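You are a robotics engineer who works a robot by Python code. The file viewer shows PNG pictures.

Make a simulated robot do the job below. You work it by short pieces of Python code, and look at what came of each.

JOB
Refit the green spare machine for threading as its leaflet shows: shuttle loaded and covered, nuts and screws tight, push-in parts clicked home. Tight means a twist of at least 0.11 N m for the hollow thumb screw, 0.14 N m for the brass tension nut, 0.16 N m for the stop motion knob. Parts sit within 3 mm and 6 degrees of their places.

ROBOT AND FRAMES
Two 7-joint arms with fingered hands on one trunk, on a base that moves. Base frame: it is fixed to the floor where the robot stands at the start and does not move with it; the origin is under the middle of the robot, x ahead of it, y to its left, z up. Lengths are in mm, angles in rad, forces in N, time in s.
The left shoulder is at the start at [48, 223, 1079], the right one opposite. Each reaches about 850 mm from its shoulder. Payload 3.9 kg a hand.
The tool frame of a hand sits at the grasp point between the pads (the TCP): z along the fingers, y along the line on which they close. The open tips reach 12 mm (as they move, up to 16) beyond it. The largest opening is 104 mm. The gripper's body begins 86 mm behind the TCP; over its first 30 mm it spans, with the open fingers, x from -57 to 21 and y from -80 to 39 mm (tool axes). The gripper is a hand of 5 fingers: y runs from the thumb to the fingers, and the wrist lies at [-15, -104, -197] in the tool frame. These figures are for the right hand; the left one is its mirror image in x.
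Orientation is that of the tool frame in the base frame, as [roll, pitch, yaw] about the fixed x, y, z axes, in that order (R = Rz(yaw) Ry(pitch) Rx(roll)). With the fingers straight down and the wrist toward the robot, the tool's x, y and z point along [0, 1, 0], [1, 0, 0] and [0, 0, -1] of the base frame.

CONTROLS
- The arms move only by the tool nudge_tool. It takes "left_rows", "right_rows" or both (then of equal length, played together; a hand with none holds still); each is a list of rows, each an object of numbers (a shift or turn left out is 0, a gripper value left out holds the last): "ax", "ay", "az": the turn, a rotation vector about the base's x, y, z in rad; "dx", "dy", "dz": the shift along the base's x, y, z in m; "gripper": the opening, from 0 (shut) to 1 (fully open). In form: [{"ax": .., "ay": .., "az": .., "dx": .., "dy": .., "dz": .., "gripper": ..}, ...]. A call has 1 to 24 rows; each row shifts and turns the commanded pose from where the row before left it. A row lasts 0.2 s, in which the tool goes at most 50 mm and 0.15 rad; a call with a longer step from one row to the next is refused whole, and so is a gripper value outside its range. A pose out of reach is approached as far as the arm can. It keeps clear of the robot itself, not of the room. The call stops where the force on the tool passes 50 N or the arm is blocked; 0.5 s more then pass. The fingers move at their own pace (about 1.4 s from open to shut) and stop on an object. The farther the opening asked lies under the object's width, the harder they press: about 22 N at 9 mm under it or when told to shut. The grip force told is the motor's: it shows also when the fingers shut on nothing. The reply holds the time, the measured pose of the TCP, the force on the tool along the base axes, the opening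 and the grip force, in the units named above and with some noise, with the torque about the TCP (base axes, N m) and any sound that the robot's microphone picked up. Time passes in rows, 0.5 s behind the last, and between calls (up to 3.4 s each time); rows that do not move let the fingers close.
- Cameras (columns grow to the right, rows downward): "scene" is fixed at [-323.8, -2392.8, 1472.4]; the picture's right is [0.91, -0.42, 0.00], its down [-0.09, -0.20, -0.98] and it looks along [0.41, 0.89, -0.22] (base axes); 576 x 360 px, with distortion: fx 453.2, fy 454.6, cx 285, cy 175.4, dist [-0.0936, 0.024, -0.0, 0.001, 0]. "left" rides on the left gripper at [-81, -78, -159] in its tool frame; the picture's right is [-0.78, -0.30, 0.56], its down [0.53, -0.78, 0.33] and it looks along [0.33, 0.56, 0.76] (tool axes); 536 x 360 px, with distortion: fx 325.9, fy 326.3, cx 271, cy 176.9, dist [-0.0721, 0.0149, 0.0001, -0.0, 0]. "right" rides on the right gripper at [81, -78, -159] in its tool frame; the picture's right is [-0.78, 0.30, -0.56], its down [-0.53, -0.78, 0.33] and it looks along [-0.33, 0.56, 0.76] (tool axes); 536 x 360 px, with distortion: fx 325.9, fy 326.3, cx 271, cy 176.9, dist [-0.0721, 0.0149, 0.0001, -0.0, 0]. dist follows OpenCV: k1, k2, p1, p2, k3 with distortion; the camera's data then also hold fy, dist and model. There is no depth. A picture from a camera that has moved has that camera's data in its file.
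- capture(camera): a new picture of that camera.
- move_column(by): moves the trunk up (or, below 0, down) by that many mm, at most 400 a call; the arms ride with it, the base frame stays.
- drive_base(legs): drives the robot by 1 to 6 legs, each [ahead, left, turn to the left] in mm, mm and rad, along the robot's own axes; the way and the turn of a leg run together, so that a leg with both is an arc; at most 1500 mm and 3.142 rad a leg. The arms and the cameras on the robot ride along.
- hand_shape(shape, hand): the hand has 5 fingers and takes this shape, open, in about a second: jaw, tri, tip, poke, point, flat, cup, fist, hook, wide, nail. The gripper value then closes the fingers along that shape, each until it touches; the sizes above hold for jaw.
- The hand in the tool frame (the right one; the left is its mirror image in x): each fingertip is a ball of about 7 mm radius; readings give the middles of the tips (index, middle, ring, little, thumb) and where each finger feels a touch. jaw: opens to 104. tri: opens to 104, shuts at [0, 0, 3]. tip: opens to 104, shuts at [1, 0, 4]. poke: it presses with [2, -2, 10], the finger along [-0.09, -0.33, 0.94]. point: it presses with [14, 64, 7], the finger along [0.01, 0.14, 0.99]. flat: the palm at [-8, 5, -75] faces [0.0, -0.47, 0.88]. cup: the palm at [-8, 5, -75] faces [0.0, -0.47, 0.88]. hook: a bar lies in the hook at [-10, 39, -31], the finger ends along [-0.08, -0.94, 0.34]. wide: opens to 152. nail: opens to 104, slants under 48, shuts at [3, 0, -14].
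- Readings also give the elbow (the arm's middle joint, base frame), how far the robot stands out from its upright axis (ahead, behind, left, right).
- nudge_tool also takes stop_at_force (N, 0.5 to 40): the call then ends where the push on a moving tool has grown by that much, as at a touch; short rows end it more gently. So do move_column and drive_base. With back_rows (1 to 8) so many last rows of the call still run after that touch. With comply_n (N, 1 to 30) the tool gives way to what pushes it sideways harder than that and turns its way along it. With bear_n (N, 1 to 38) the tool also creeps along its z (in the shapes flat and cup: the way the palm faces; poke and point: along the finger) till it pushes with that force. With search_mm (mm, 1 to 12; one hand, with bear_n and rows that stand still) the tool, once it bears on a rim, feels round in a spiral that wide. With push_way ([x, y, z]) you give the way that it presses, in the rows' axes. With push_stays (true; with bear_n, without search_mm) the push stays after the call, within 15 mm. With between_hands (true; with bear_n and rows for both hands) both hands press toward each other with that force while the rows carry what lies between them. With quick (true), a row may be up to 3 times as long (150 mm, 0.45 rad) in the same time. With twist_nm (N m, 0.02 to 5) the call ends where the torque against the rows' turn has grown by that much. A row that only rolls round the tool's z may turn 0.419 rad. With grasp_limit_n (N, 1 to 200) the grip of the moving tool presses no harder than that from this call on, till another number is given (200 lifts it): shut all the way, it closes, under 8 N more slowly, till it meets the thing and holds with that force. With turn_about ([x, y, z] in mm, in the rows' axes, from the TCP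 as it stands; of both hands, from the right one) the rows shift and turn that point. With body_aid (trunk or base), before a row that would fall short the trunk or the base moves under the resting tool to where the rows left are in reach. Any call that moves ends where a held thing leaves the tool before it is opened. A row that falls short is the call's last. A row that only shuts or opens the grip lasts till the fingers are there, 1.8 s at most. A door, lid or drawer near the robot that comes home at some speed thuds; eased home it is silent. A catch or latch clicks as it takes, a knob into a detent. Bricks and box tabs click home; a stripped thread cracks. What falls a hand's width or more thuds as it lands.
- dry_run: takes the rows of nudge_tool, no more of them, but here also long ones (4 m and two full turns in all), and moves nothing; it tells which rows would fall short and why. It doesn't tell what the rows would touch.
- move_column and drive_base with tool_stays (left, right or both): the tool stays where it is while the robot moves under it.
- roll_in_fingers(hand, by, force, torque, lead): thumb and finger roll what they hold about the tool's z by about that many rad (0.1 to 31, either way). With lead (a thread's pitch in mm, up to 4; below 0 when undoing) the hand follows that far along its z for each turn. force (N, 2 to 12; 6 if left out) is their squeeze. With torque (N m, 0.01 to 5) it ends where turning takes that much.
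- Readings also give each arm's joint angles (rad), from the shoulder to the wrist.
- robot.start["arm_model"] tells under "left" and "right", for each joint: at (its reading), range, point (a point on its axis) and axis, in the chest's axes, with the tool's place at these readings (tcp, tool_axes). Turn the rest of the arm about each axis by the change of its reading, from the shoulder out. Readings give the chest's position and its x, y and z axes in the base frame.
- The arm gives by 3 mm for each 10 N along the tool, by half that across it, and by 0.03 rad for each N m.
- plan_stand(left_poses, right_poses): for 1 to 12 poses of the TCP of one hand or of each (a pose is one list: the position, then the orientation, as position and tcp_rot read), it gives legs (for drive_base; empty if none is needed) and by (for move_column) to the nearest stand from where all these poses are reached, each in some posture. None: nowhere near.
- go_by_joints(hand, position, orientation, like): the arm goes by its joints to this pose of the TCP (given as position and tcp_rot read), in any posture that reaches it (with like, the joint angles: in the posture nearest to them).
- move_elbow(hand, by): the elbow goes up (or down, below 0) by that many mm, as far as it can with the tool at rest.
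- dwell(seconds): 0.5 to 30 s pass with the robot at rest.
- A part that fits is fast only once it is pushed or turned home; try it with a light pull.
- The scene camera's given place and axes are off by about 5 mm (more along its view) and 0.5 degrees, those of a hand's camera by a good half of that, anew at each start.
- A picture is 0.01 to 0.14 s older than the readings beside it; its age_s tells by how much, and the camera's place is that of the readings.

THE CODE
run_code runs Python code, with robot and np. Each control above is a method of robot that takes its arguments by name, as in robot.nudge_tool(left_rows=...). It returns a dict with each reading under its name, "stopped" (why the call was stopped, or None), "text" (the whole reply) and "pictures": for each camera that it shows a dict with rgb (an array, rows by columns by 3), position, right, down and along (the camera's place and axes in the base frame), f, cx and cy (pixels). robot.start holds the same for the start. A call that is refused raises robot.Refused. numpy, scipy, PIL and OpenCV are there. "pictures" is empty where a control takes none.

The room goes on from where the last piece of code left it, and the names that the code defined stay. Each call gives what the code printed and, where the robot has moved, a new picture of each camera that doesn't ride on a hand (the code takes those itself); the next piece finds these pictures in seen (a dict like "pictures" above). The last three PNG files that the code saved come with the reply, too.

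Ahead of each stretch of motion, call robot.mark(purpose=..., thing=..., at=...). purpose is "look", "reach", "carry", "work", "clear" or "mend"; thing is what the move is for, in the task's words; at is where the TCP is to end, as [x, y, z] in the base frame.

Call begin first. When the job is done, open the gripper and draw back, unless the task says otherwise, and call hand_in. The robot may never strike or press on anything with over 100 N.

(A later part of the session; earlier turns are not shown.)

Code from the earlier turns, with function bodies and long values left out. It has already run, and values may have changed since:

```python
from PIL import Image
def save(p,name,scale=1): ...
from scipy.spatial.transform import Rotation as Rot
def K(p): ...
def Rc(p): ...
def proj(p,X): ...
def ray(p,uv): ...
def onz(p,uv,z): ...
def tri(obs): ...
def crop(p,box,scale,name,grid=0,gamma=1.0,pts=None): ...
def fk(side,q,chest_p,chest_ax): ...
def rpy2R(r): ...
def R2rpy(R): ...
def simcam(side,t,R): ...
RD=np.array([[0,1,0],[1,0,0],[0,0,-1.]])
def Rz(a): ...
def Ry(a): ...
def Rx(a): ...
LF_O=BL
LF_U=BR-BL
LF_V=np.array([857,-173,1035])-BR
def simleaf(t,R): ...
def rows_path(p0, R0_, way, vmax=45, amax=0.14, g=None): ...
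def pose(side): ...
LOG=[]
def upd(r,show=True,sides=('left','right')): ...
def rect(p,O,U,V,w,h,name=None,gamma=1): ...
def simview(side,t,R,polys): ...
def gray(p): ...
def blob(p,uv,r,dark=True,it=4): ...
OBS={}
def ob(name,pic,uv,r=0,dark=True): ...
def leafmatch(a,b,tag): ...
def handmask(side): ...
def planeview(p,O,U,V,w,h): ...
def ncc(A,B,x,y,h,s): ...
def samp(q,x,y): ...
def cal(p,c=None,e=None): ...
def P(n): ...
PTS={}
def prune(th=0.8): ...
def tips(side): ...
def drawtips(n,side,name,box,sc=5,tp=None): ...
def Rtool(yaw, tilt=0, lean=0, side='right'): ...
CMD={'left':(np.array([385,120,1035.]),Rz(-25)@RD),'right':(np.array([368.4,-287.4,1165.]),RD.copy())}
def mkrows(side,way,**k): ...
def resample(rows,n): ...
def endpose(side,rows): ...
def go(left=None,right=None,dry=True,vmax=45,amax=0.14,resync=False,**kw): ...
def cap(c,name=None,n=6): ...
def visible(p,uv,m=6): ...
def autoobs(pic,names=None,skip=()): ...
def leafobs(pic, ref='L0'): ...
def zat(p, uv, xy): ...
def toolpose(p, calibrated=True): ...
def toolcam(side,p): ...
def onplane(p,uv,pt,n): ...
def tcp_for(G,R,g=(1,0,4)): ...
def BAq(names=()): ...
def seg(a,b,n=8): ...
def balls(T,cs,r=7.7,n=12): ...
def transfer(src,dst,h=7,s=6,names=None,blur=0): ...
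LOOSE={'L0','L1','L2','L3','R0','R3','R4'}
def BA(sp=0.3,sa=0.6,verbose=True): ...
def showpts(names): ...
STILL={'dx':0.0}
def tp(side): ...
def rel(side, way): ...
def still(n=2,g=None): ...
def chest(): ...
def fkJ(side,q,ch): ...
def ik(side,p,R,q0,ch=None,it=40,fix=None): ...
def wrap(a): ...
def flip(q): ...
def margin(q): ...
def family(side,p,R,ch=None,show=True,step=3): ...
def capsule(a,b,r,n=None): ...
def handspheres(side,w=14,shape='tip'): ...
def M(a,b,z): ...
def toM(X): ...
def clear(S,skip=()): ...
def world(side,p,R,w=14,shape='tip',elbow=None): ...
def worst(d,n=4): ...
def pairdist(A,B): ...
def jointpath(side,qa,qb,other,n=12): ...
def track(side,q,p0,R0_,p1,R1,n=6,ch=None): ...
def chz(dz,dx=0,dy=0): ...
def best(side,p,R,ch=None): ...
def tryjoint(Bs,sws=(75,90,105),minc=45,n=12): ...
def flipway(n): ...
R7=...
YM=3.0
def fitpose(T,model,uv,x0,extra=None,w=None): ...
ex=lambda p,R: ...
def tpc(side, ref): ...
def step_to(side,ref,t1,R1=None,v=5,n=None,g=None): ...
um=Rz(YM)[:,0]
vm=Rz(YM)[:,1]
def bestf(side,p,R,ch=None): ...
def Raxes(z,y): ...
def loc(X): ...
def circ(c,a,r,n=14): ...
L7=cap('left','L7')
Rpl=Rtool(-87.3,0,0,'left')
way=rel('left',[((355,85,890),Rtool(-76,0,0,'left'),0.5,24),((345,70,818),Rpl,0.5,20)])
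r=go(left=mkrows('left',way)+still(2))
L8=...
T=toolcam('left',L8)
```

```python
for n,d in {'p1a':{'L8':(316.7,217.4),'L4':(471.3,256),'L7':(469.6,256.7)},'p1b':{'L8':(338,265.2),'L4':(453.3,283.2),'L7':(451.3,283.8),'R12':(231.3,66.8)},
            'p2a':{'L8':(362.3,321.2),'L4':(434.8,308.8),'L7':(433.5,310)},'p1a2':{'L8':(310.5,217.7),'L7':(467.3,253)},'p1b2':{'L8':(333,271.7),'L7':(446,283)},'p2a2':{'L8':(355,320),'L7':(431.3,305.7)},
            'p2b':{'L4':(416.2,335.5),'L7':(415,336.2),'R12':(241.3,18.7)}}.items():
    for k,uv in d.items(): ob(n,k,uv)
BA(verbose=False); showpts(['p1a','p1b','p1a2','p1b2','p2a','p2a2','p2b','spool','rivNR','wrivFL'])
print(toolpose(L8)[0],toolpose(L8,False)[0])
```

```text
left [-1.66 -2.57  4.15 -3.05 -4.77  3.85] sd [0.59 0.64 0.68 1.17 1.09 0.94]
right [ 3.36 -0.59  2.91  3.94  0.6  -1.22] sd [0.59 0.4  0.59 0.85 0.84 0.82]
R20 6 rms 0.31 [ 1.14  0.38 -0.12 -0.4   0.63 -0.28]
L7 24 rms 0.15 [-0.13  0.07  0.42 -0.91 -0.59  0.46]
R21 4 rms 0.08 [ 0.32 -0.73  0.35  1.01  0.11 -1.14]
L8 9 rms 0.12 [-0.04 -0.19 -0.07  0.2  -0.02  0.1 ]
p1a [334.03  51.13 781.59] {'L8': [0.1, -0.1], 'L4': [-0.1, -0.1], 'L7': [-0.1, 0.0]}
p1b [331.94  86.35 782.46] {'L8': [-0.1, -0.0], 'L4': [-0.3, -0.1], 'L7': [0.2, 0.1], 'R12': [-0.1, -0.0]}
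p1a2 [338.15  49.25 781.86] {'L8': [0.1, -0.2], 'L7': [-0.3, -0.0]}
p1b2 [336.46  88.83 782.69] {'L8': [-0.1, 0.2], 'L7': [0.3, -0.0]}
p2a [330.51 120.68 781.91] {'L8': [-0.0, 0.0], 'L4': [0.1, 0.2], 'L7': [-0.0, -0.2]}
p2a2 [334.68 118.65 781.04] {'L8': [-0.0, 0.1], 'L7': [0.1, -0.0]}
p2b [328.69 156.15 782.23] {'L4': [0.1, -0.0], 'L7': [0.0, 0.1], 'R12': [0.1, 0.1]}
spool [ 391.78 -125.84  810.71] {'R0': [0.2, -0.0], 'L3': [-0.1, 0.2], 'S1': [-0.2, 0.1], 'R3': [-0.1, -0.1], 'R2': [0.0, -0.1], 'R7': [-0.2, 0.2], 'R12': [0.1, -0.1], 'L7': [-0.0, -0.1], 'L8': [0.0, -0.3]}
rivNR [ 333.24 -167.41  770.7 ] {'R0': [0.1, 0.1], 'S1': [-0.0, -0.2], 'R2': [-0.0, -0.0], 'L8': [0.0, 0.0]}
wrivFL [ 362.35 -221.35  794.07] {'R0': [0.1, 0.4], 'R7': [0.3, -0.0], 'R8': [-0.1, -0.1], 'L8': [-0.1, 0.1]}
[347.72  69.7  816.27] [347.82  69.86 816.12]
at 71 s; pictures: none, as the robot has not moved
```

```python
rear=(PTS['p1a']+PTS['p1b'])/2; up_=Rz(2.9)[:,0]
G=rear+14.8*up_; G[2]=780.9
tgt=tcp_for(G,Rpl,(-0.5,-1.0,3.6)); print(tgt)
robot.mark(purpose='reach',thing='slide plate',at=tgt.tolist())
t,R=toolpose(L8); d=tgt-t; p=CMD['left'][0]
r=go(left=mkrows('left',[(p+d+[0,0,13],None,0.47,10),(p+d,None,None,4.5)]),stop_at_force=4)
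print(tpc('left','L8')[0]-tgt)
L9=cap('left','L9')
if r and not r['stopped']:
    robot.mark(purpose='work',thing='slide plate',at=tgt.tolist())
    r=go(left=still(1,0.2)+still(2),grasp_limit_n=12,dry=False); print(r['left_fingertips'])
L10=cap('left','L10'); crop(L10,(215,165,355,325),7,'a.png',grid=10,gamma=0.7)
```

```text
[348.31  68.52 784.5 ]
t 72.8 stopped: None
  left [349.0, 68.6, 786.2] [-3.135, 0.0, 0.052] F [0.0, 0.7, -0.4] T [-0.01, -0.01, 0.02] w 48.0 gf 0.0
   tips [-9.9, 30.8, 3.7] [0.0, -32.1, 3.6] elbow [80.2, 261.6, 1064.5] q [0.97, 1.525, -1.122, 1.88, 2.105, -1.117, -1.389] err [ 1.28 -0.53 -0.87]
[-0.55 -0.73  1.62]
t 74.1 stopped: None
  left [347.5, 68.4, 787.2] [-3.133, -0.002, 0.052] F [0.6, 0.8, 3.3] T [0.02, -0.03, 0.02] w 33.1 gf 5.4
   tips [-8.5, 23.2, 4.1] [0.2, -25.0, 2.4] elbow [80.2, 261.6, 1064.5] q [0.972, 1.527, -1.121, 1.883, 2.103, -1.119, -1.386] err [-0.22 -0.73  0.13]
   > left_mean force: [0.09, 0.16, 1.4]
   > left_touch: [[-9.2, 18.1, 7.1], [8.6, 17.9, 6.9], -, -, [-0.6, -21.2, 7.1]]
   > right_mean force: [-0.07, -0.01, -0.11]
[[-8.5, 23.2, 4.1], [8.7, 23.9, 3.3], [25.0, -7.4, -59.5], [35.9, -7.4, -65.7], [0.2, -25.0, 2.4]]
at 74 s; pictures: scene, a.png
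```

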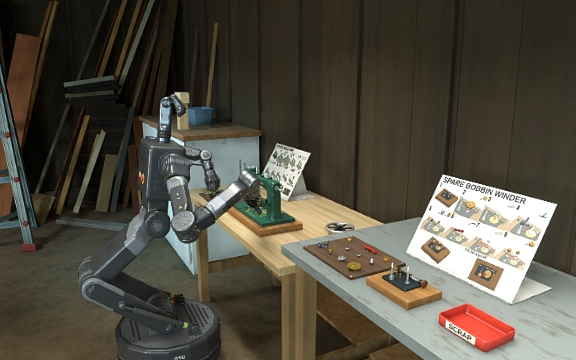

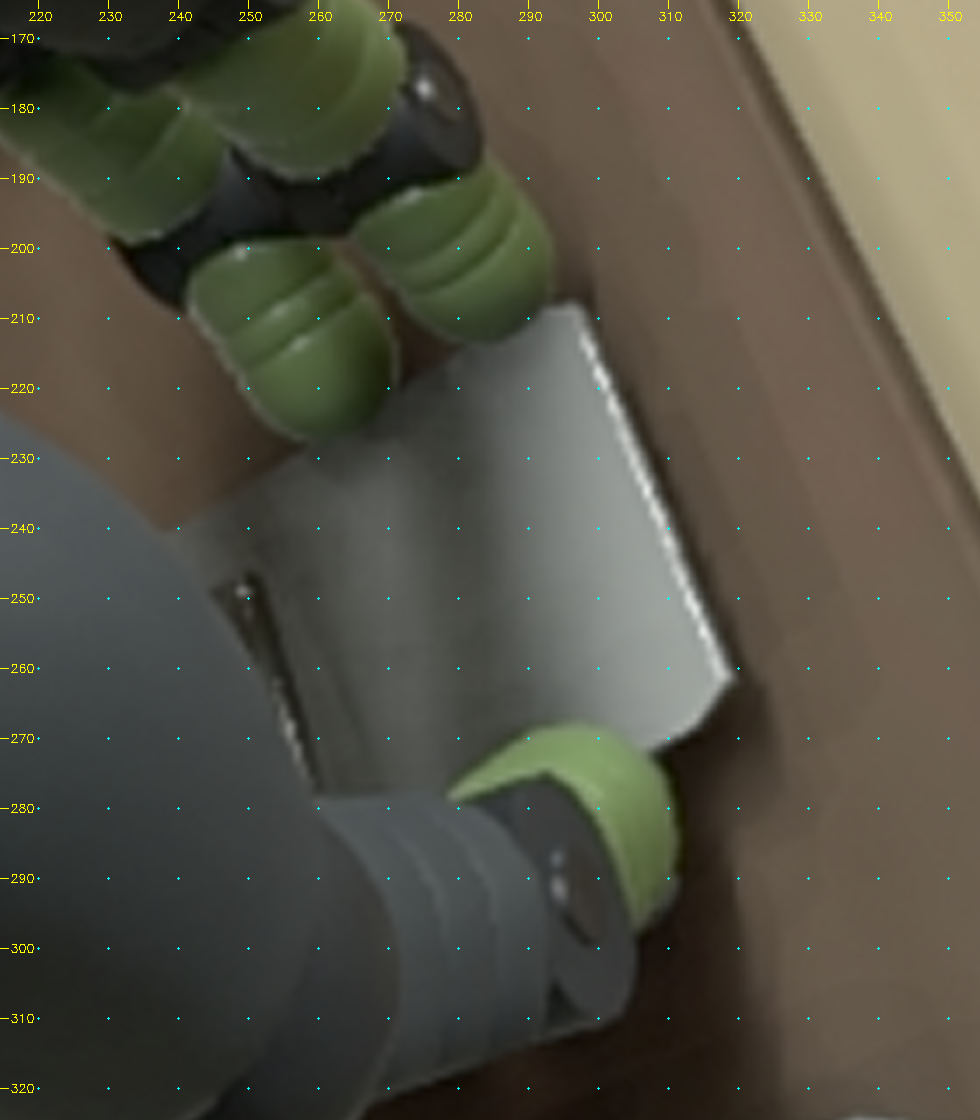

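```python
robot.mark(purpose='mend',thing='slide plate',at=(tgt-[0,0,1.5]).tolist())
r=go(left=[{'gripper':0.44},{'dz':-0.0017},{'dz':-0.0016},dict(STILL),{'gripper':0.2}]+still(2),dry=False); print(r['left_fingertips'])
L10=cap('left','L10'); crop(L10,(215,165,355,325),7,'a.png',grid=10,gamma=0.7)
```

```text
t 77.3 stopped: None
  left [348.5, 68.9, 783.4] [-3.135, 0.0, 0.052] F [0.1, 0.4, -0.5] T [-0.02, 0.0, 0.01] w 34.7 gf 12.3
   tips [-8.8, 23.9, 3.9] [0.2, -25.0, 2.4] elbow [77.7, 260.1, 1063.7] q [0.965, 1.524, -1.126, 1.883, 2.101, -1.107, -1.391] err [ 0.78 -0.23 -0.37]
   > left_mean force: [-0.05, -0.2, 0.22]
   > left_touch: [[-8.2, 19.8, 3.8], [9.6, 20.3, 3.6], -, -, [0.2, -20.6, 2.6]]
   > right_mean force: [-0.09, 0.07, -0.03]
[[-8.8, 23.9, 3.9], [8.7, 24.1, 4.2], [25.2, -6.7, -62.3], [36.0, -6.6, -68.0], [0.2, -25.0, 2.4]]
at 77 s; pictures: scene, a.png
```

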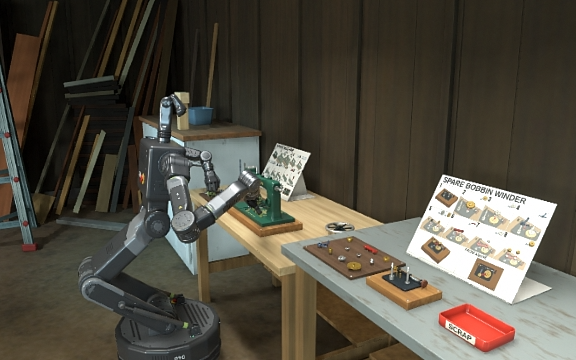

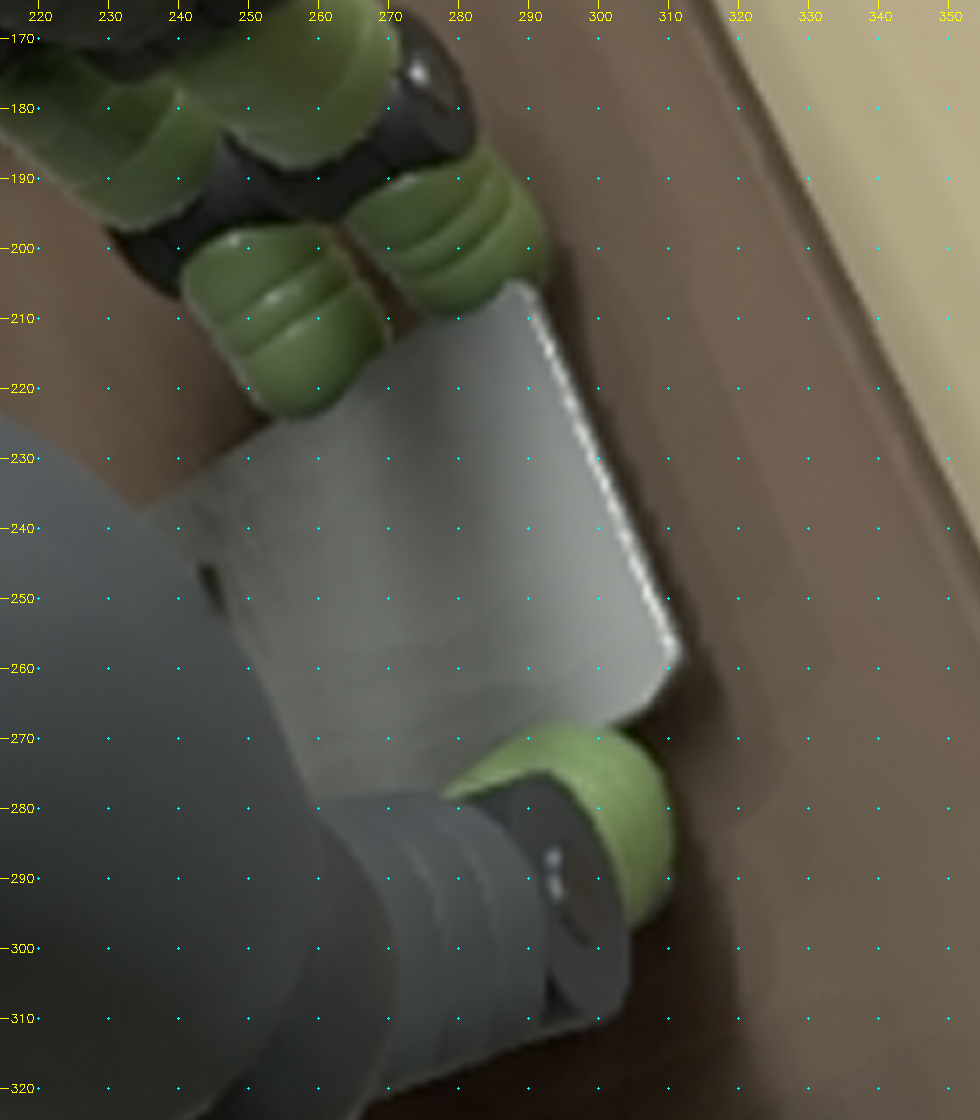

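```python
pk0=(PTS['pkL']+PTS['pkR'])/2; print(pk0)
def CH(u,v,z): return pk0+u*um+v*vm+[0,0,z]
Rpp=Rtool(-90+YM,0,0,'left')
robot.mark(purpose='carry',thing='slide plate',at=CH(-37,0,4.6).tolist())
t,_=tp('left')
way=rel('left',[(t+[0,0,16],Rpl,None,8),(t+[2,-15,62],Rpl,None,24),((358,-130,858),Rpp),((362,-310,852),Rpp),(CH(-38,-0.5,30),Rpp,None,25),(CH(-38,-0.5,20),Rpp,None,10)])
rows=mkrows('left',way)+still(2); print(len(rows))
r=go(left=rows)
if r:
    L11=cap('left','L11'); R22=cap('right','R22'); crop(L11,(215,140,385,325),6,'a.png',grid=10,gamma=0.6); crop(R22,(255,10,365,130),9,'b.png',grid=10,gamma=0.7); save(L11,'c.png',2)
```

```text
[ 401.82 -359.22  810.12]
21
t 78.5 stopped: stopped in row 4 (left hand): the held thing left the tool; the commanded pose is now the measured one
  left [348.3, 67.8, 802.2] [-3.135, 0.0, 0.052] F [-0.5, -0.5, 0.2] T [0.04, -0.04, -0.03] w 16.7 gf 12.3
   tips [-8.5, 10.3, 2.0] [-2.1, -3.2, -1.1] elbow [74.5, 260.9, 1066.9] q [0.984, 1.538, -1.091, 1.901, 2.112, -1.147, -1.358] err [0. 0. 0.]
   > stopped in row 4 (left hand): the held thing left the tool; the commanded pose is now the measured one
at 78 s; pictures: scene, a.png, b.png, c.png
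```

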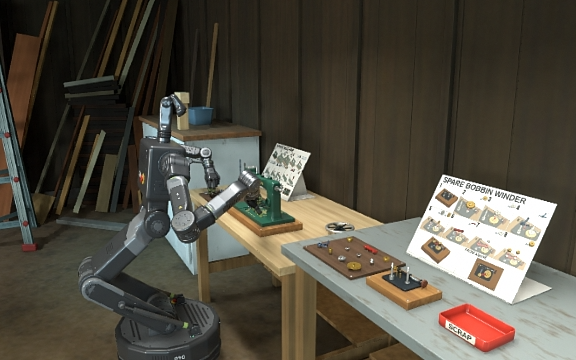

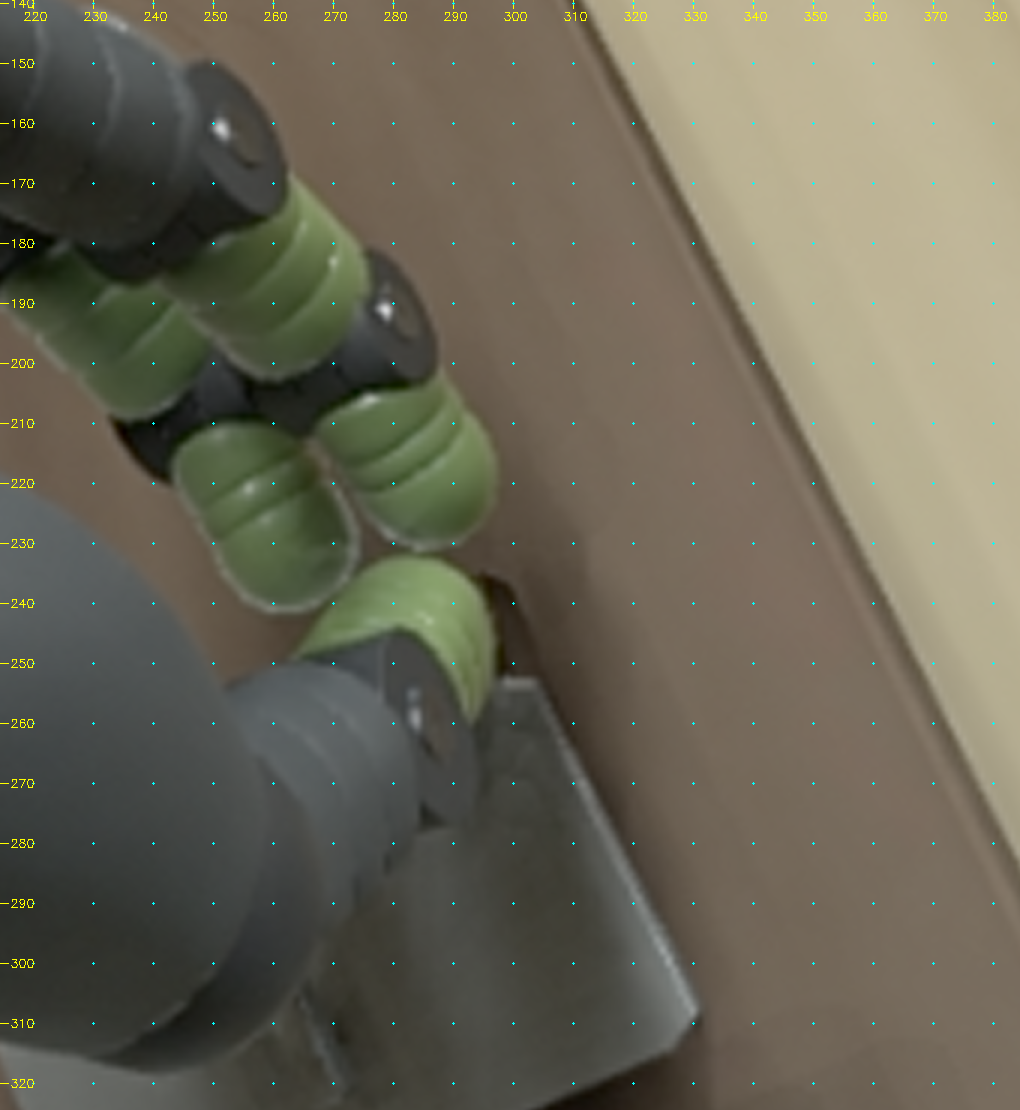

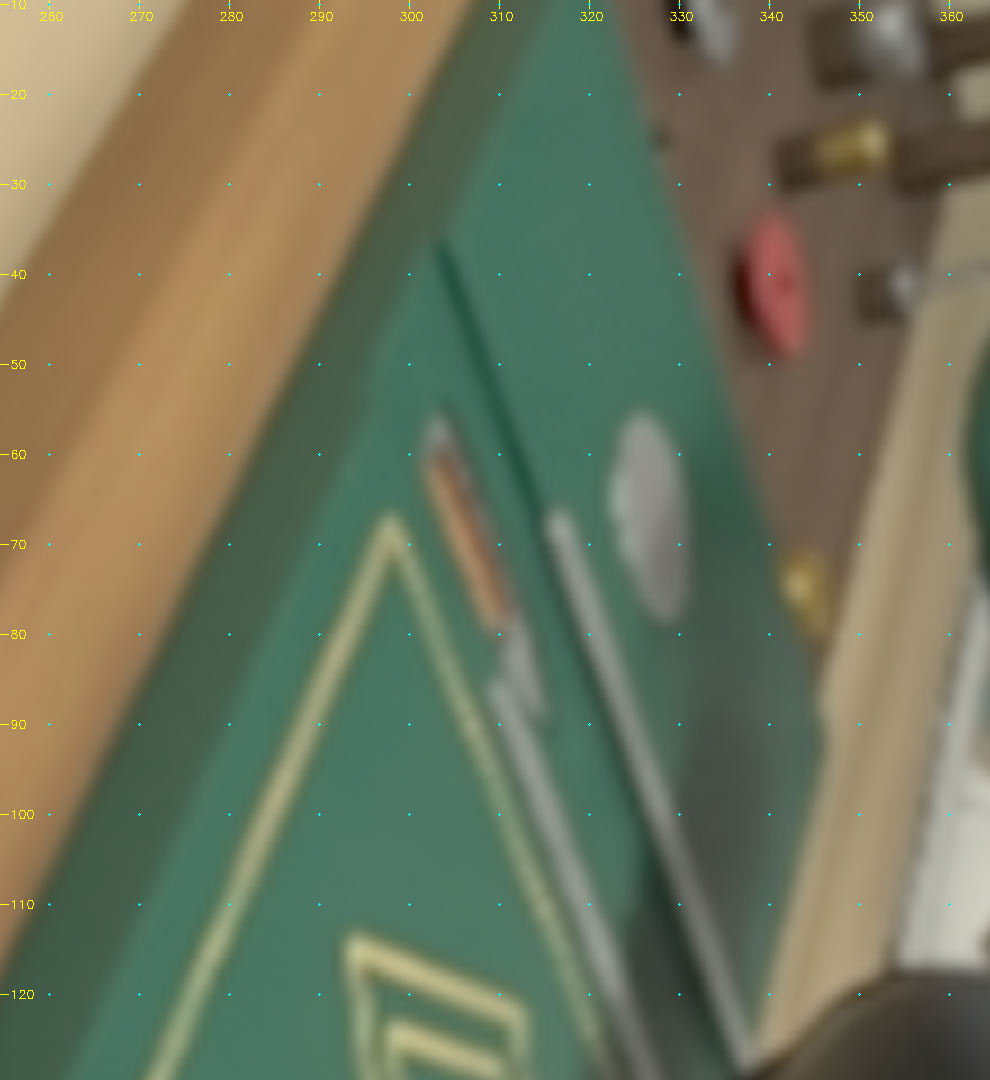

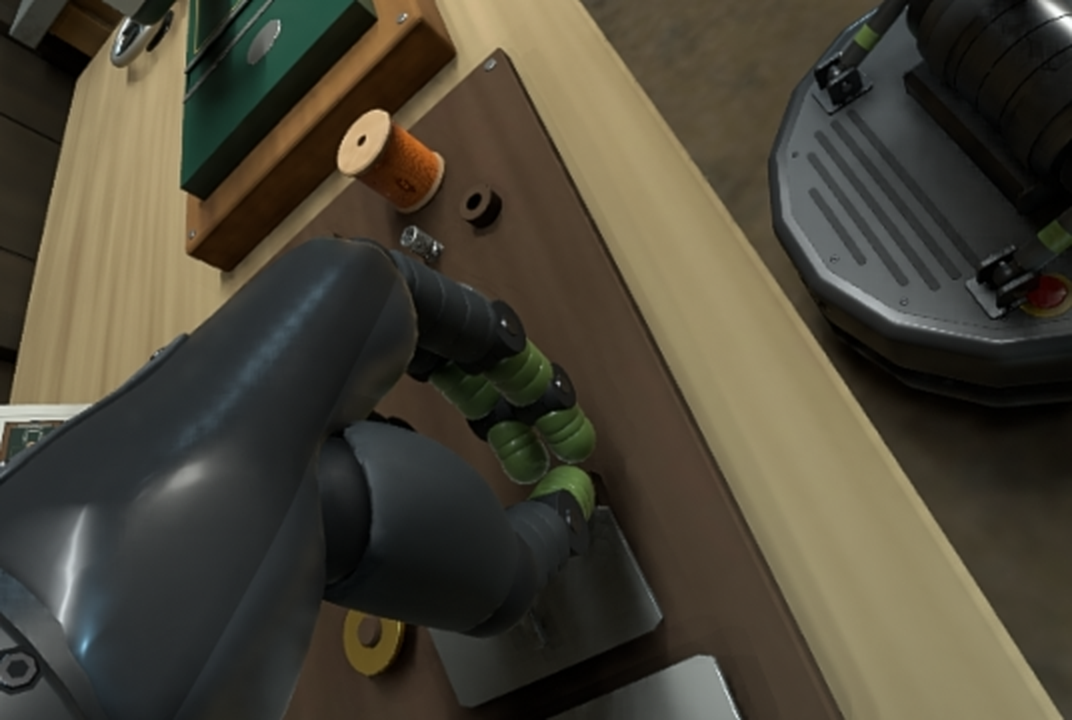

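```python
L12=cap('left','L12'); ob('spool','L12',(181,70.5),3,True); ob('rivNR','L12',(245,32.5),4,False); ob('wrivFL','L12',(201.3,9.5),4,False)
crop(L12,(195,225,375,360),6.5,'a.png',grid=10,gamma=0.6)
print(LOG[-1])
```

```text
clock: 78.5
left_position: [348.3, 67.8, 802.2]
left_tcp_rot: [-3.135, 0.0, 0.052]
left_wrist_force: [-0.5, -0.5, 0.2]
left_ft_torque: [0.04, -0.04, -0.03]
left_grip_width: 16.7
left_gripper_force: 12.3
left_shape: tri
left_fingertips: [[-8.5, 10.3, 2.0], [9.2, 11.8, 1.8], [24.3, -3.7, -66.6], [36.0, -5.4, -71.4], [-2.1, -3.2, -1.1]]
left_joint angles: [0.984, 1.538, -1.091, 1.901, 2.112, -1.147, -1.358]
left_elbow: [74.5, 260.9, 1066.9]
right_position: [364.1, -652.8, 875.7]
right_tcp_rot: [3.139, 0.527, -3.098]
right_wrist_force: [0.5, -0.2, 0.1]
right_ft_torque: [0.04, 0.0, -0.01]
right_grip_width: 20.6
right_gripper_force: 0.1
right_shape: tip
right_fingertips: [[-0.2, 16.7, 4.4], [-8.5, -4.3, -46.8], [-25.5, -7.1, -56.4], [-37.0, -7.0, -62.4], [-0.1, -18.2, 3.0]]
right_joint angles: [-0.134, 0.991, 0.621, 2.115, -1.368, 1.492, 1.663]
right_elbow: [18.1, -792.9, 911.0]
left joints allow a turn about the tool's z of: [2.443, -0.873]
trunk travel left (down, up): [-200.0, 191.0]
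robot x, y, heading: [1.2, -285.7, -0.007]
stands out: [411.0, 415.0, 612.0, 573.0]
chest position: [7.7, -288.7, 1084.0]
chest axes: [[0.9914, -0.0031, -0.1305], [0.0031, 1.0, -0.0003], [0.1305, -0.0001, 0.9914]]
stopped in row 4 (left hand): the held thing left the tool; the commanded pose is now the measured one
at 78 s; pictures: a.png
```

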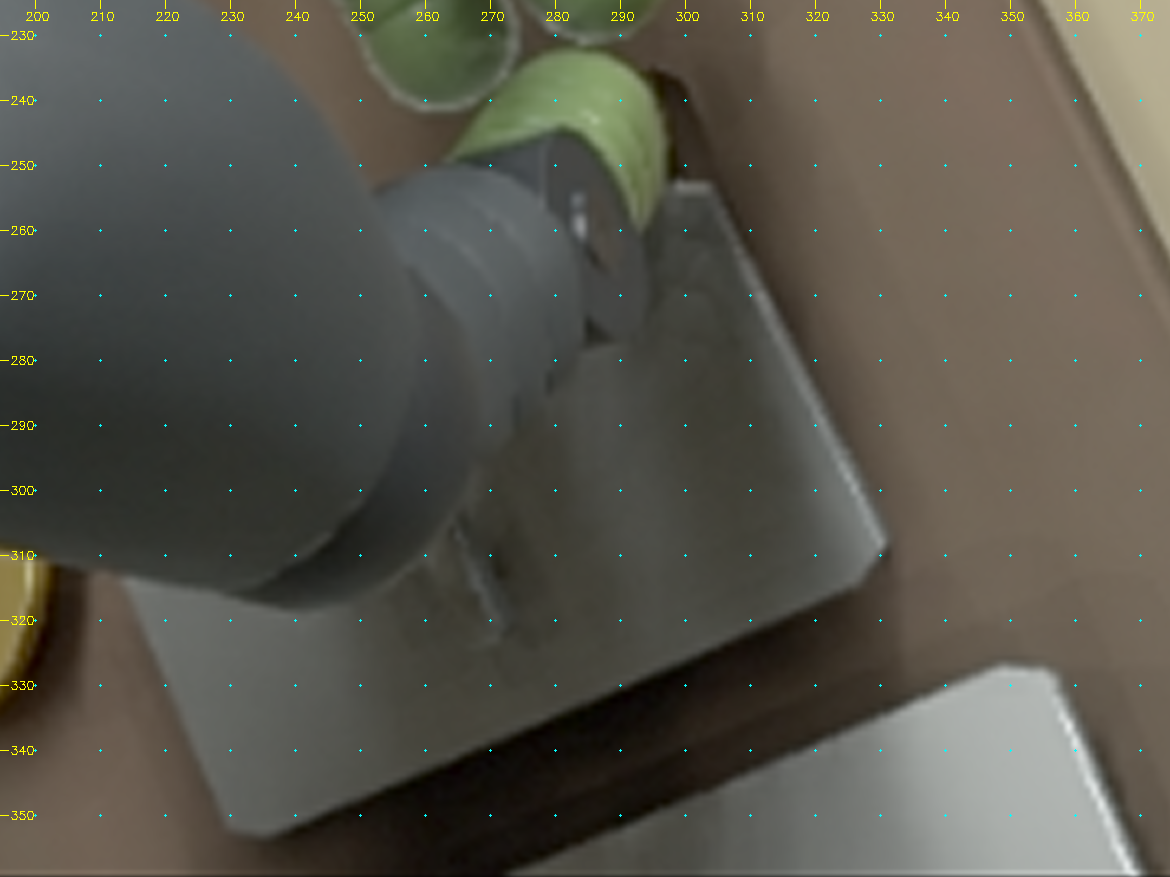

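```python
ob('p2a','L12',(356.7,327.8)); ob('p2a2','L12',(348.7,326.7))
BA(verbose=False)
PLM={'a':(-40,-17.65,0),'a2':(-35.7,-19.75,0),'b':(-40,17.65,0),'b2':(-35.7,19.75,0),'d2':(35.7,19.75,0),'d':(40,17.65,0),'c':(40,-17.65,0),'c2':(35.7,-19.75,0)}
pp,Rpp1,res=fitpose(P('L12'),[PLM[k] for k in ['a','a2','b','b2','d2','d']],[(303.9,252.7),(297.7,252.5),(331.2,308.5),(327,314.5),(235.5,353.7),(229.3,352)],(np.array([372,90,782.]),Rz(3)))
print(pp,Rot.from_matrix(Rpp1).as_euler('ZYX',degrees=True),res)
print({k:(pp+Rpp1@np.array(v)).round(1).tolist() for k,v in PLM.items()})
for z in (776,779): print(z,onz(P('L12'),[(295.5,235.3),(299.5,237.5),(304,251)],z))
print(proj(P('L12'),[PTS['p1a'],PTS['p1a2']]))
```

```text
left [-1.78 -2.41  4.27 -3.08 -4.56  3.61] sd [0.57 0.61 0.67 1.16 1.07 0.9 ]
right [ 3.39 -0.71  2.88  3.91  0.47 -1.31] sd [0.58 0.39 0.59 0.85 0.83 0.79]
L12 5 rms 0.19 [-0.08  0.1   0.4  -0.42 -0.01 -0.11]
[384.44  89.96 778.09] [  1.7   -0.65 -14.67] [ 1.35 -0.12 -1.24  0.14  0.42 -0.29 -0.6   0.28 -0.24 -0.69  0.32  0.69]
{'a': [344.9, 71.7, 782.1], 'a2': [349.3, 69.8, 782.7], 'b': [344.0, 105.8, 773.2], 'b2': [348.2, 108.0, 772.7], 'd2': [419.6, 110.1, 773.5], 'd': [424.0, 108.2, 774.1], 'c': [424.9, 74.1, 783.0], 'c2': [420.6, 71.9, 783.5]}
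776 [[349.76  56.33 776.  ]
 [347.55  58.97 776.  ]
 [347.58  68.44 776.  ]]
779 [[348.38  57.6  779.  ]
 [346.21  60.2  779.  ]
 [346.24  69.51 779.  ]]
[[308.93 215.63]
 [302.43 215.9 ]]
at 78 s; pictures: none, as the robot has not moved
```

```python
robot.mark(purpose='reach',thing='slide plate',at=[369,140,772])
CMD['left']=(CMD['left'][0],Rpl)
r=go(left=mkrows('left',[(CMD['left'][0]+[6,20,22],None,None,16)]))
r=upd(robot.hand_shape(shape='nail',hand='left'),sides=('left',))
way=rel('left',[((367,139,800),Rpl,0.445,15)])
r=go(left=mkrows('left',way)+still(3))
L13=cap('left','L13'); T=toolcam('left',L13); print(r['left_fingertips'])
crop(L13,(170,140,360,360),5,'a.png',grid=10,gamma=0.6,pts=proj(T,L13['tips'][[0,4]])); save(L13,'b.png',2)
```

```text
t 79.4 stopped: None
  left [354.6, 88.3, 824.0] [-3.136, -0.002, 0.051] F [0.5, 1.2, 0.6] T [0.03, 0.0, 0.02] w 20.0 gf 0.1
   tips [-9.0, 17.0, 3.8] [0.6, -17.8, 3.3] elbow [73.5, 258.2, 1070.1] q [1.014, 1.553, -1.052, 1.847, 2.149, -1.234, -1.384] err [ 0.3  0.5 -0.2]
t 80.3 stopped: None
  left [354.4, 88.2, 823.5] [-3.135, 0.001, 0.049] F [0.4, 0.5, -0.5] T [0.02, -0.02, -0.02] w 96.2 gf 0.0
t 82.2 stopped: None
  left [366.8, 139.3, 802.1] [-3.135, 0.001, 0.049] F [0.0, 0.5, 0.5] T [-0.01, 0.01, 0.0] w 47.0 gf 0.0
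   tips [-1.5, 30.8, -12.8] [-1.1, -30.0, -15.7] elbow [81.7, 260.7, 1062.7] q [0.979, 1.52, -1.061, 1.642, 2.176, -1.3, -1.56] err [0.12 0.18 1.09]
   > left_mean force: [0.11, 0.05, -0.26]
   > right_mean force: [0.19, -0.1, -0.21]
[[-1.5, 30.8, -12.8], [8.9, -4.0, -47.3], [25.7, -6.9, -55.1], [36.0, -8.8, -61.5], [-1.1, -30.0, -15.7]]
at 82 s; pictures: scene, a.png, b.png
```

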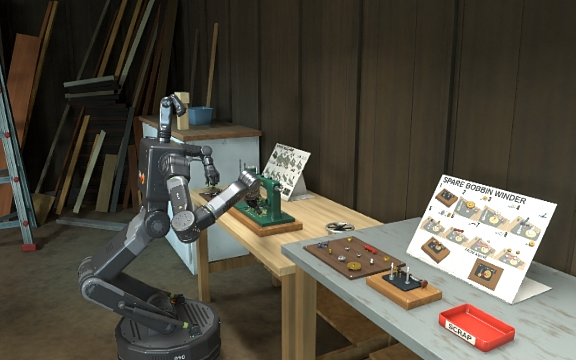

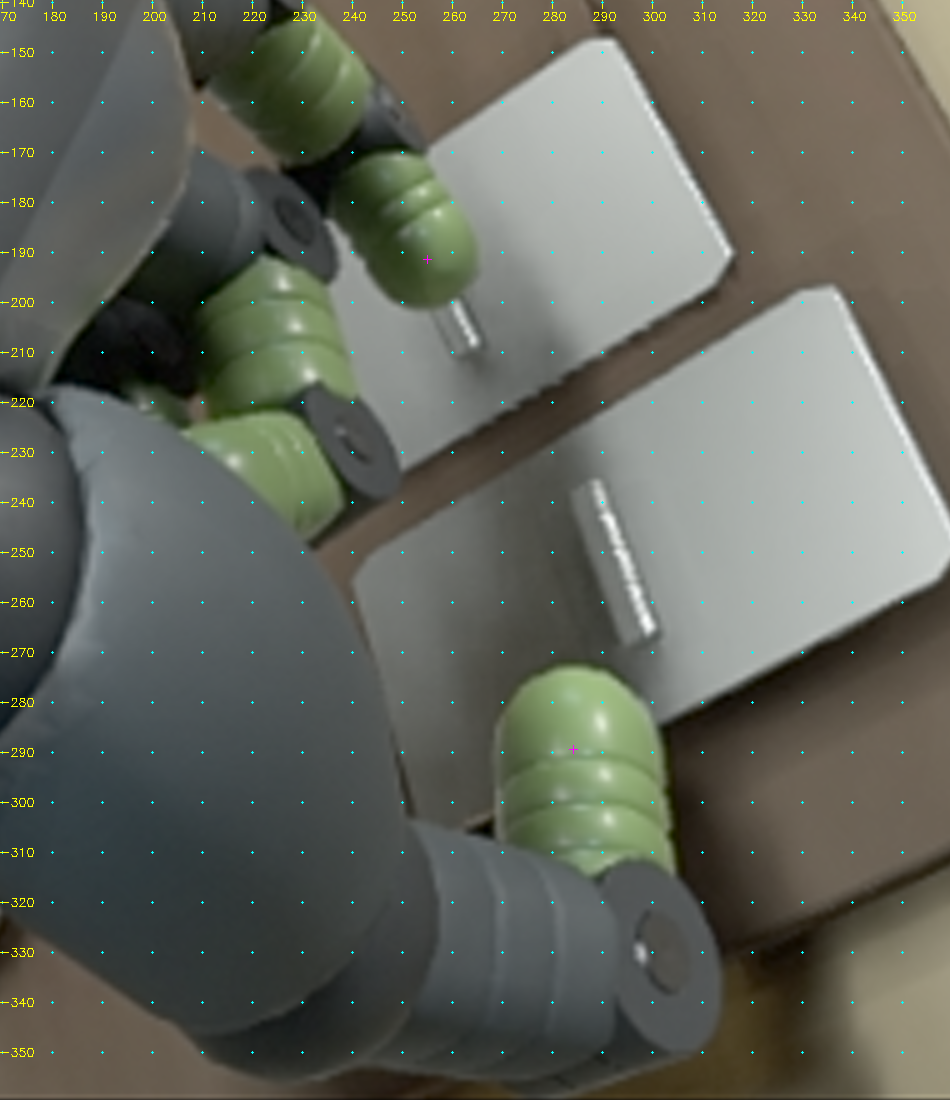

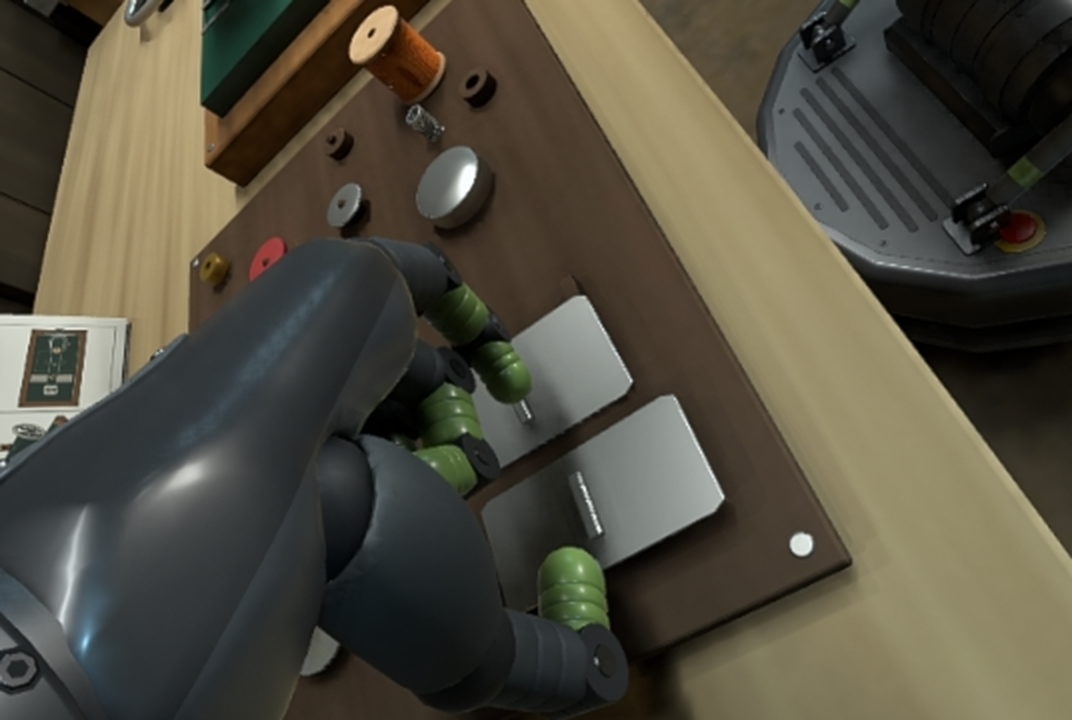

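```python
ob('p2a','L13',(336.4,196.9)); ob('p2a2','L13',(329.3,197.3)); ob('p2b','L13',(362.3,248.7)); ob('rivNL','L13',(400.3,272),8,False); ob('spool','L13',(186,16),3,True); ob('disc1','L13',(172,102.5),3,True)
ob('p2c','L13',(239.8,256)); ob('p2c','L4',(374.7,265.5)); ob('p2c','L7',(373.7,266.3)); ob('p2c','R12',(300.7,79))
BA(verbose=False); showpts(['p2a','p2a2','p2b','p2c','rivNL','disc1'])
pp,Rpp1,res=fitpose(P('L13'),[PLM[k] for k in ['a','a2','b','b2']],[(292.3,147.3),(286.5,147.3),(316.3,190.5),(312.3,196.7)],(pp,Rpp1),lambda p,R:[(p[2]-778)/0.5]); print(pp,Rot.from_matrix(Rpp1).as_euler('ZYX',degrees=True),res)
nn=[n for n in OBS if n.startswith('lf') and n in PTS]; X=np.array([PTS[n] for n in nn]); c=X.mean(0); nrm=np.linalg.svd(X-c)[2][2]; pr=lambda x:x-((x-c)@nrm)*nrm
O=pr(LF_O);U=pr(LF_O+LF_U)-O;V=pr(LF_O+LF_V)-O
ims=[rect(P(k),O+0.76*U,0.24*U,0.26*V,800,620) for k in ['L13','L7','R3','L0']]
Image.fromarray(np.vstack([np.hstack(ims[:2]),np.hstack(ims[2:])])).save('a.png')
crop(R7,(95,185,165,260),12,'b.png',grid=10,gamma=0.6); crop(L13,(275,228,310,278),18,'c.png',grid=5,gamma=0.9)
```

```text
left [-1.88 -3.13  3.73 -3.73 -4.66  3.83] sd [0.54 0.58 0.66 1.12 0.99 0.84]
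right [ 3.68 -0.5   2.68  3.96  0.48 -1.2 ] sd [0.58 0.38 0.59 0.83 0.81 0.77]
L12 5 rms 0.20 [-0.17  0.29  0.38 -0.61 -0.06 -0.07]
L13 7 rms 0.18 [ 0.2  -0.48 -0.18  0.1  -0.01 -0.45]
p2a [330.9  120.66 780.69] {'L8': [0.1, 0.1], 'L4': [-0.0, 0.1], 'L7': [-0.1, -0.4], 'L12': [-0.0, 0.0], 'L13': [0.0, -0.1]}
p2a2 [334.93 118.71 780.78] {'L8': [-0.1, 0.2], 'L7': [-0.0, -0.1], 'L12': [-0.1, -0.1], 'L13': [0.4, -0.1]}
p2b [328.88 156.48 781.6 ] {'L4': [-0.1, 0.2], 'L7': [-0.1, 0.2], 'R12': [-0.1, 0.2], 'L13': [-0.1, -0.1]}
p2c [410.67 125.23 781.98] {'L13': [-0.3, 0.1], 'L4': [0.3, 0.0], 'L7': [0.1, 0.2], 'R12': [-0.1, 0.1]}
rivNL [317.07 173.93 771.3 ] {'R12': [0.4, 0.1], 'L4': [-0.1, -0.1], 'L13': [0.3, -0.1]}
disc1 [455.34 -70.32 782.09] {'L0': [-0.1, -0.1], 'R0': [-0.1, 0.0], 'L3': [0.1, -0.0], 'S1': [0.3, -0.4], 'R3': [0.1, 0.0], 'L6': [0.3, -0.1], 'R2': [-0.3, 0.1], 'R7': [-0.1, 0.1], 'L7': [-0.2, 0.0], 'L13': [-0.0, 0.1]}
[384.75  88.84 778.  ] [  0.91  -1.37 -19.41] [ 0.64 -0.95 -0.57  0.9  -0.22  0.55  0.15 -0.5  -0.01]
at 82 s; pictures: a.png, b.png, c.png
```

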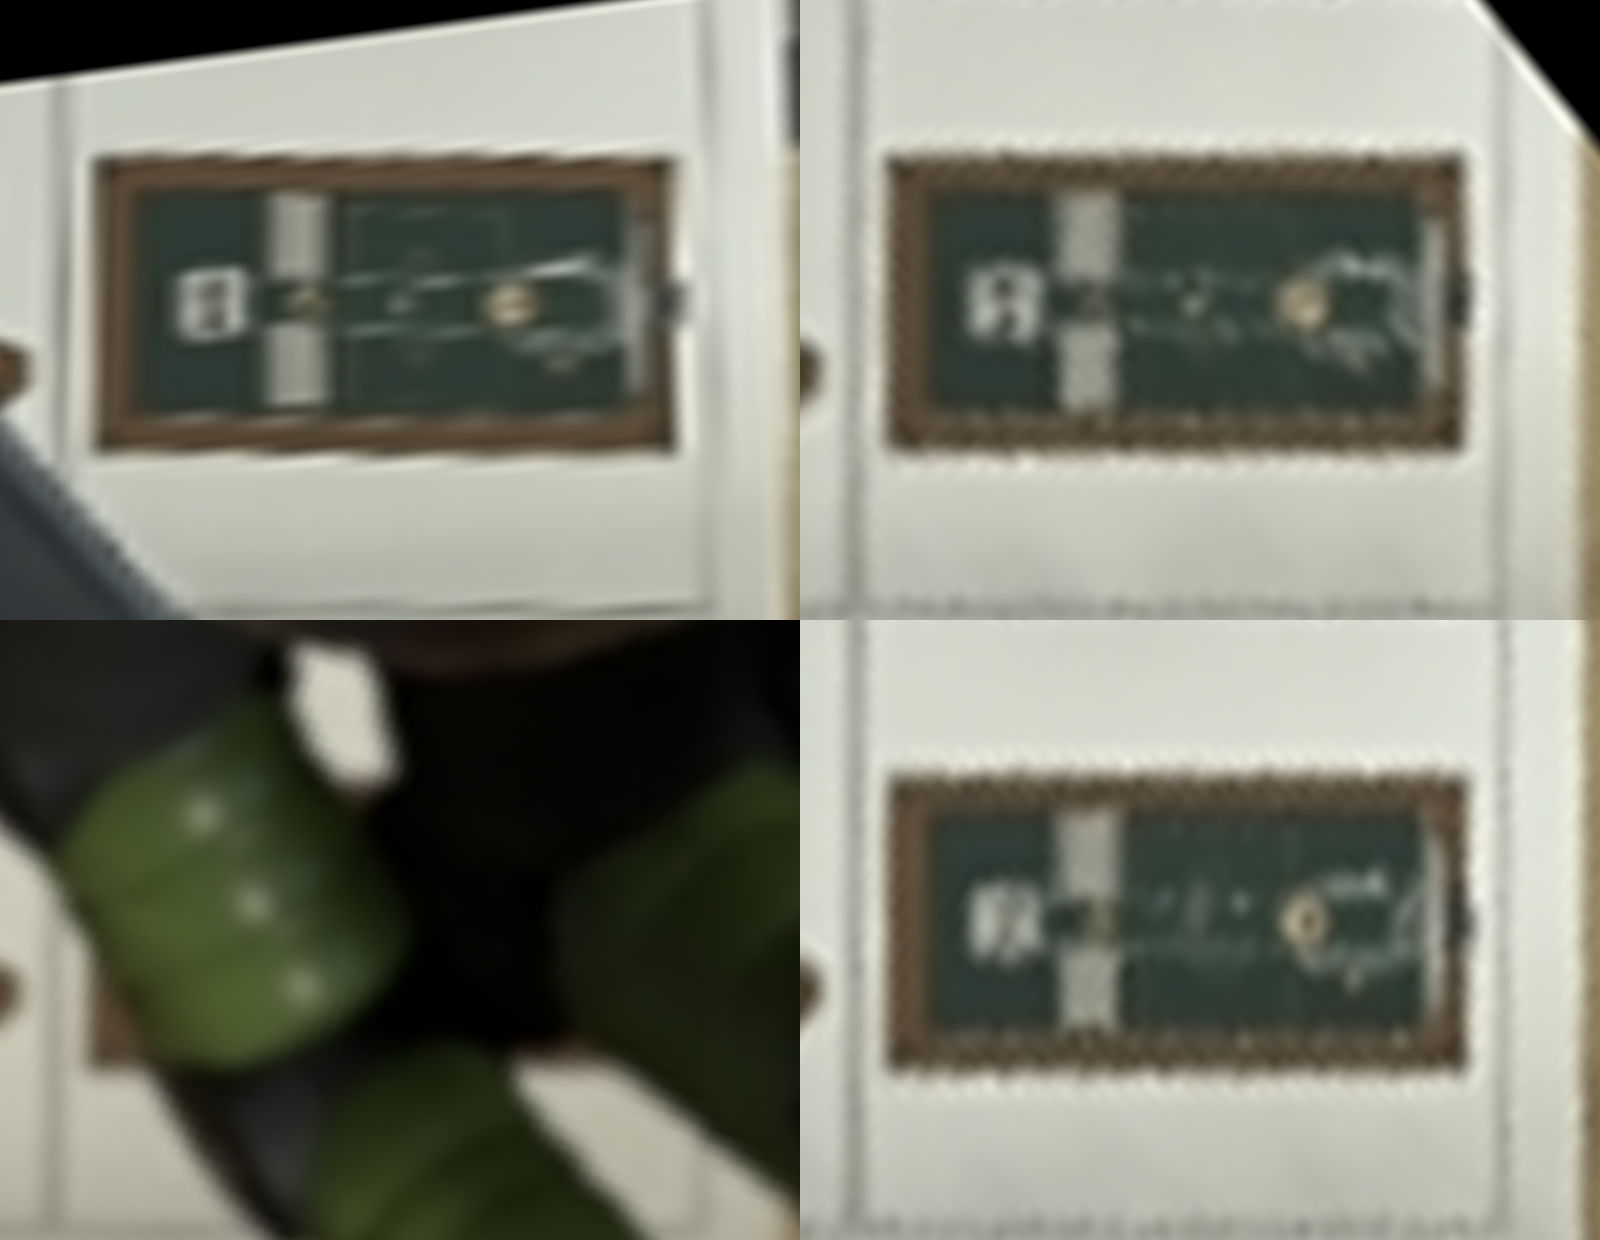

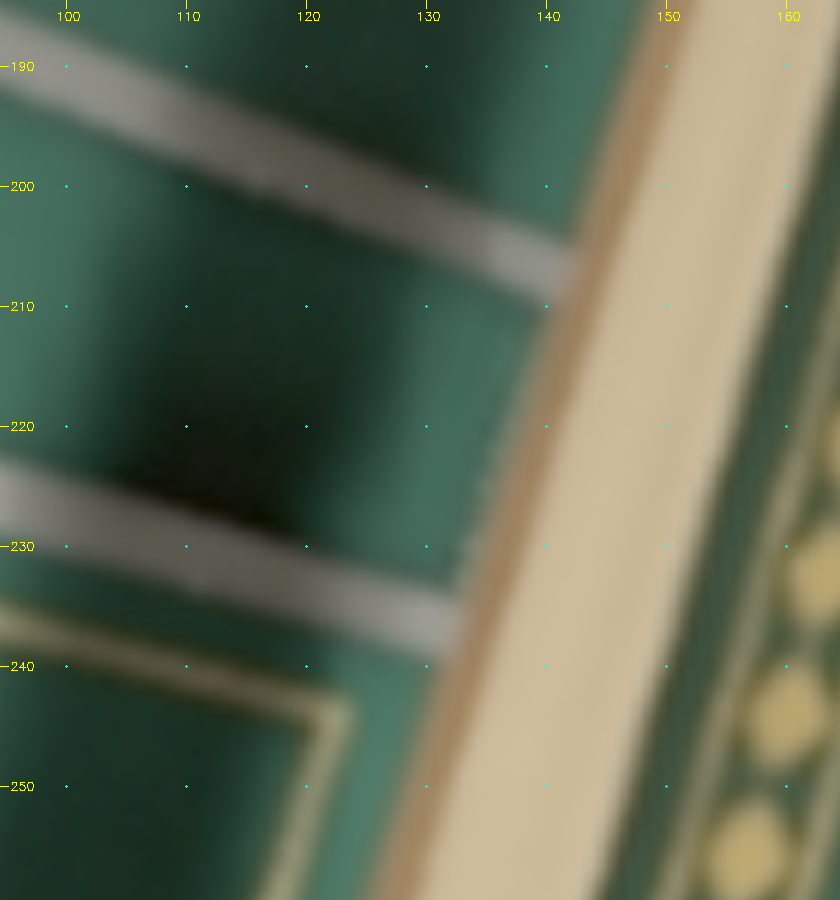

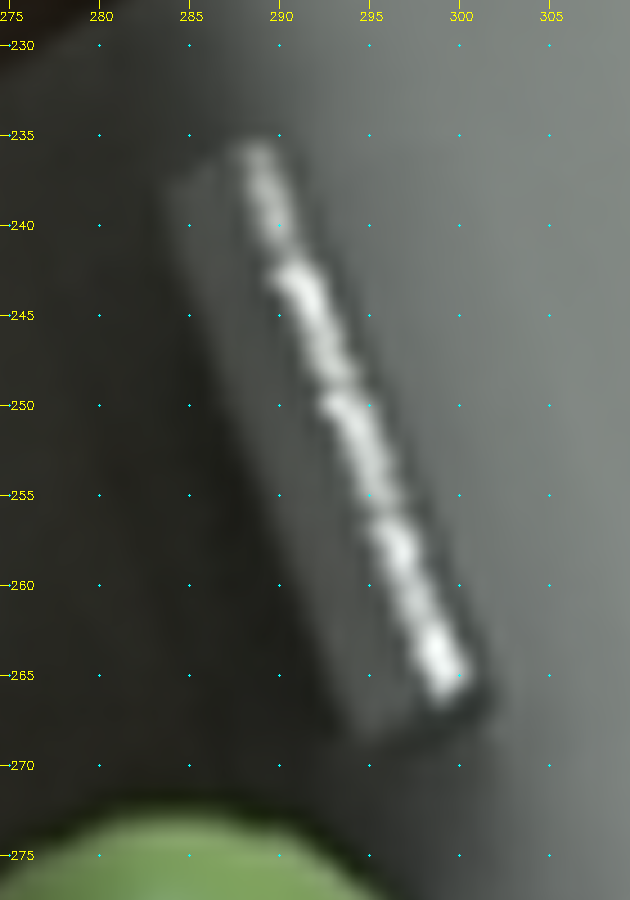

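```python
c2=(PTS['p2a']+PTS['p2b'])/2+38*Rz(3.2)[:,0]; c2[2]=780.1
Rn=Rtool(-86.8,0,1.8,'left'); print((Rn@L13['tips'][[0,4]].T).T)
gn=np.array([-1.3,0.3,-14.2])
tgt=tcp_for(c2+[0,0,4.0],Rn,gn); print(tgt)
robot.mark(purpose='reach',thing='slide plate',at=tgt.tolist())
t,R=toolpose(L13); d=tgt-t; p=CMD['left'][0]; Rc_=Rn@R.T@CMD['left'][1]
r=go(left=mkrows('left',[(p+d+[0,0,12],Rc_,None,10),(p+d,None,None,4)]),stop_at_force=3)
print(tpc('left','L13')[0]-tgt)
L14=cap('left','L14'); crop(L14,(190,140,350,340),4,'b.png',grid=10,gamma=0.6)
if r and not r['stopped']:
    robot.mark(purpose='work',thing='slide plate',at=tgt.tolist())
    r=go(left=still(1,0.25)+still(2),grasp_limit_n=5,dry=False); print(r['left_fingertips'])
L15=cap('left','L15'); crop(L15,(190,140,350,340),6,'a.png',grid=10,gamma=0.6)
```

```text
[[  0.2  -30.42  13.76]
 [ -2.8   30.37  14.75]]
[369.13 140.62 769.9 ]
t 83.9 stopped: None
  left [369.5, 141.1, 769.3] [3.105, 0.001, 0.059] F [-0.3, -0.1, 0.2] T [-0.02, 0.01, -0.03] w 45.7 gf 0.0
   tips [-1.4, 30.6, -13.6] [-1.1, -30.0, -15.7] elbow [88.9, 257.4, 1052.1] q [0.923, 1.484, -1.091, 1.573, 2.22, -1.251, -1.649] err [ 0.24  0.28 -0.65]
[-1.24 -0.42 -0.98]
t 85.4 stopped: None
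  left [370.6, 140.4, 770.2] [3.105, -0.001, 0.059] F [1.0, 0.3, 2.3] T [0.01, -0.01, 0.0] w 33.7 gf 5.1
   tips [-2.2, 22.8, -13.8] [-1.8, -26.2, -14.7] elbow [91.5, 258.0, 1050.5] q [0.925, 1.482, -1.089, 1.571, 2.22, -1.253, -1.649] err [ 1.34 -0.42  0.25]
   > left_mean force: [0.39, 0.23, 1.43]
   > left_touch: [[0.2, 17.9, -8.1], -, -, -, [-1.4, -20.7, -11.5]]
   > right_mean force: [0.01, 0.12, -0.19]
[[-2.2, 22.8, -13.8], [8.6, -3.1, -54.5], [24.6, -6.5, -61.5], [35.0, -7.6, -67.8], [-1.8, -26.2, -14.7]]
at 85 s; pictures: scene, b.png, a.png
```

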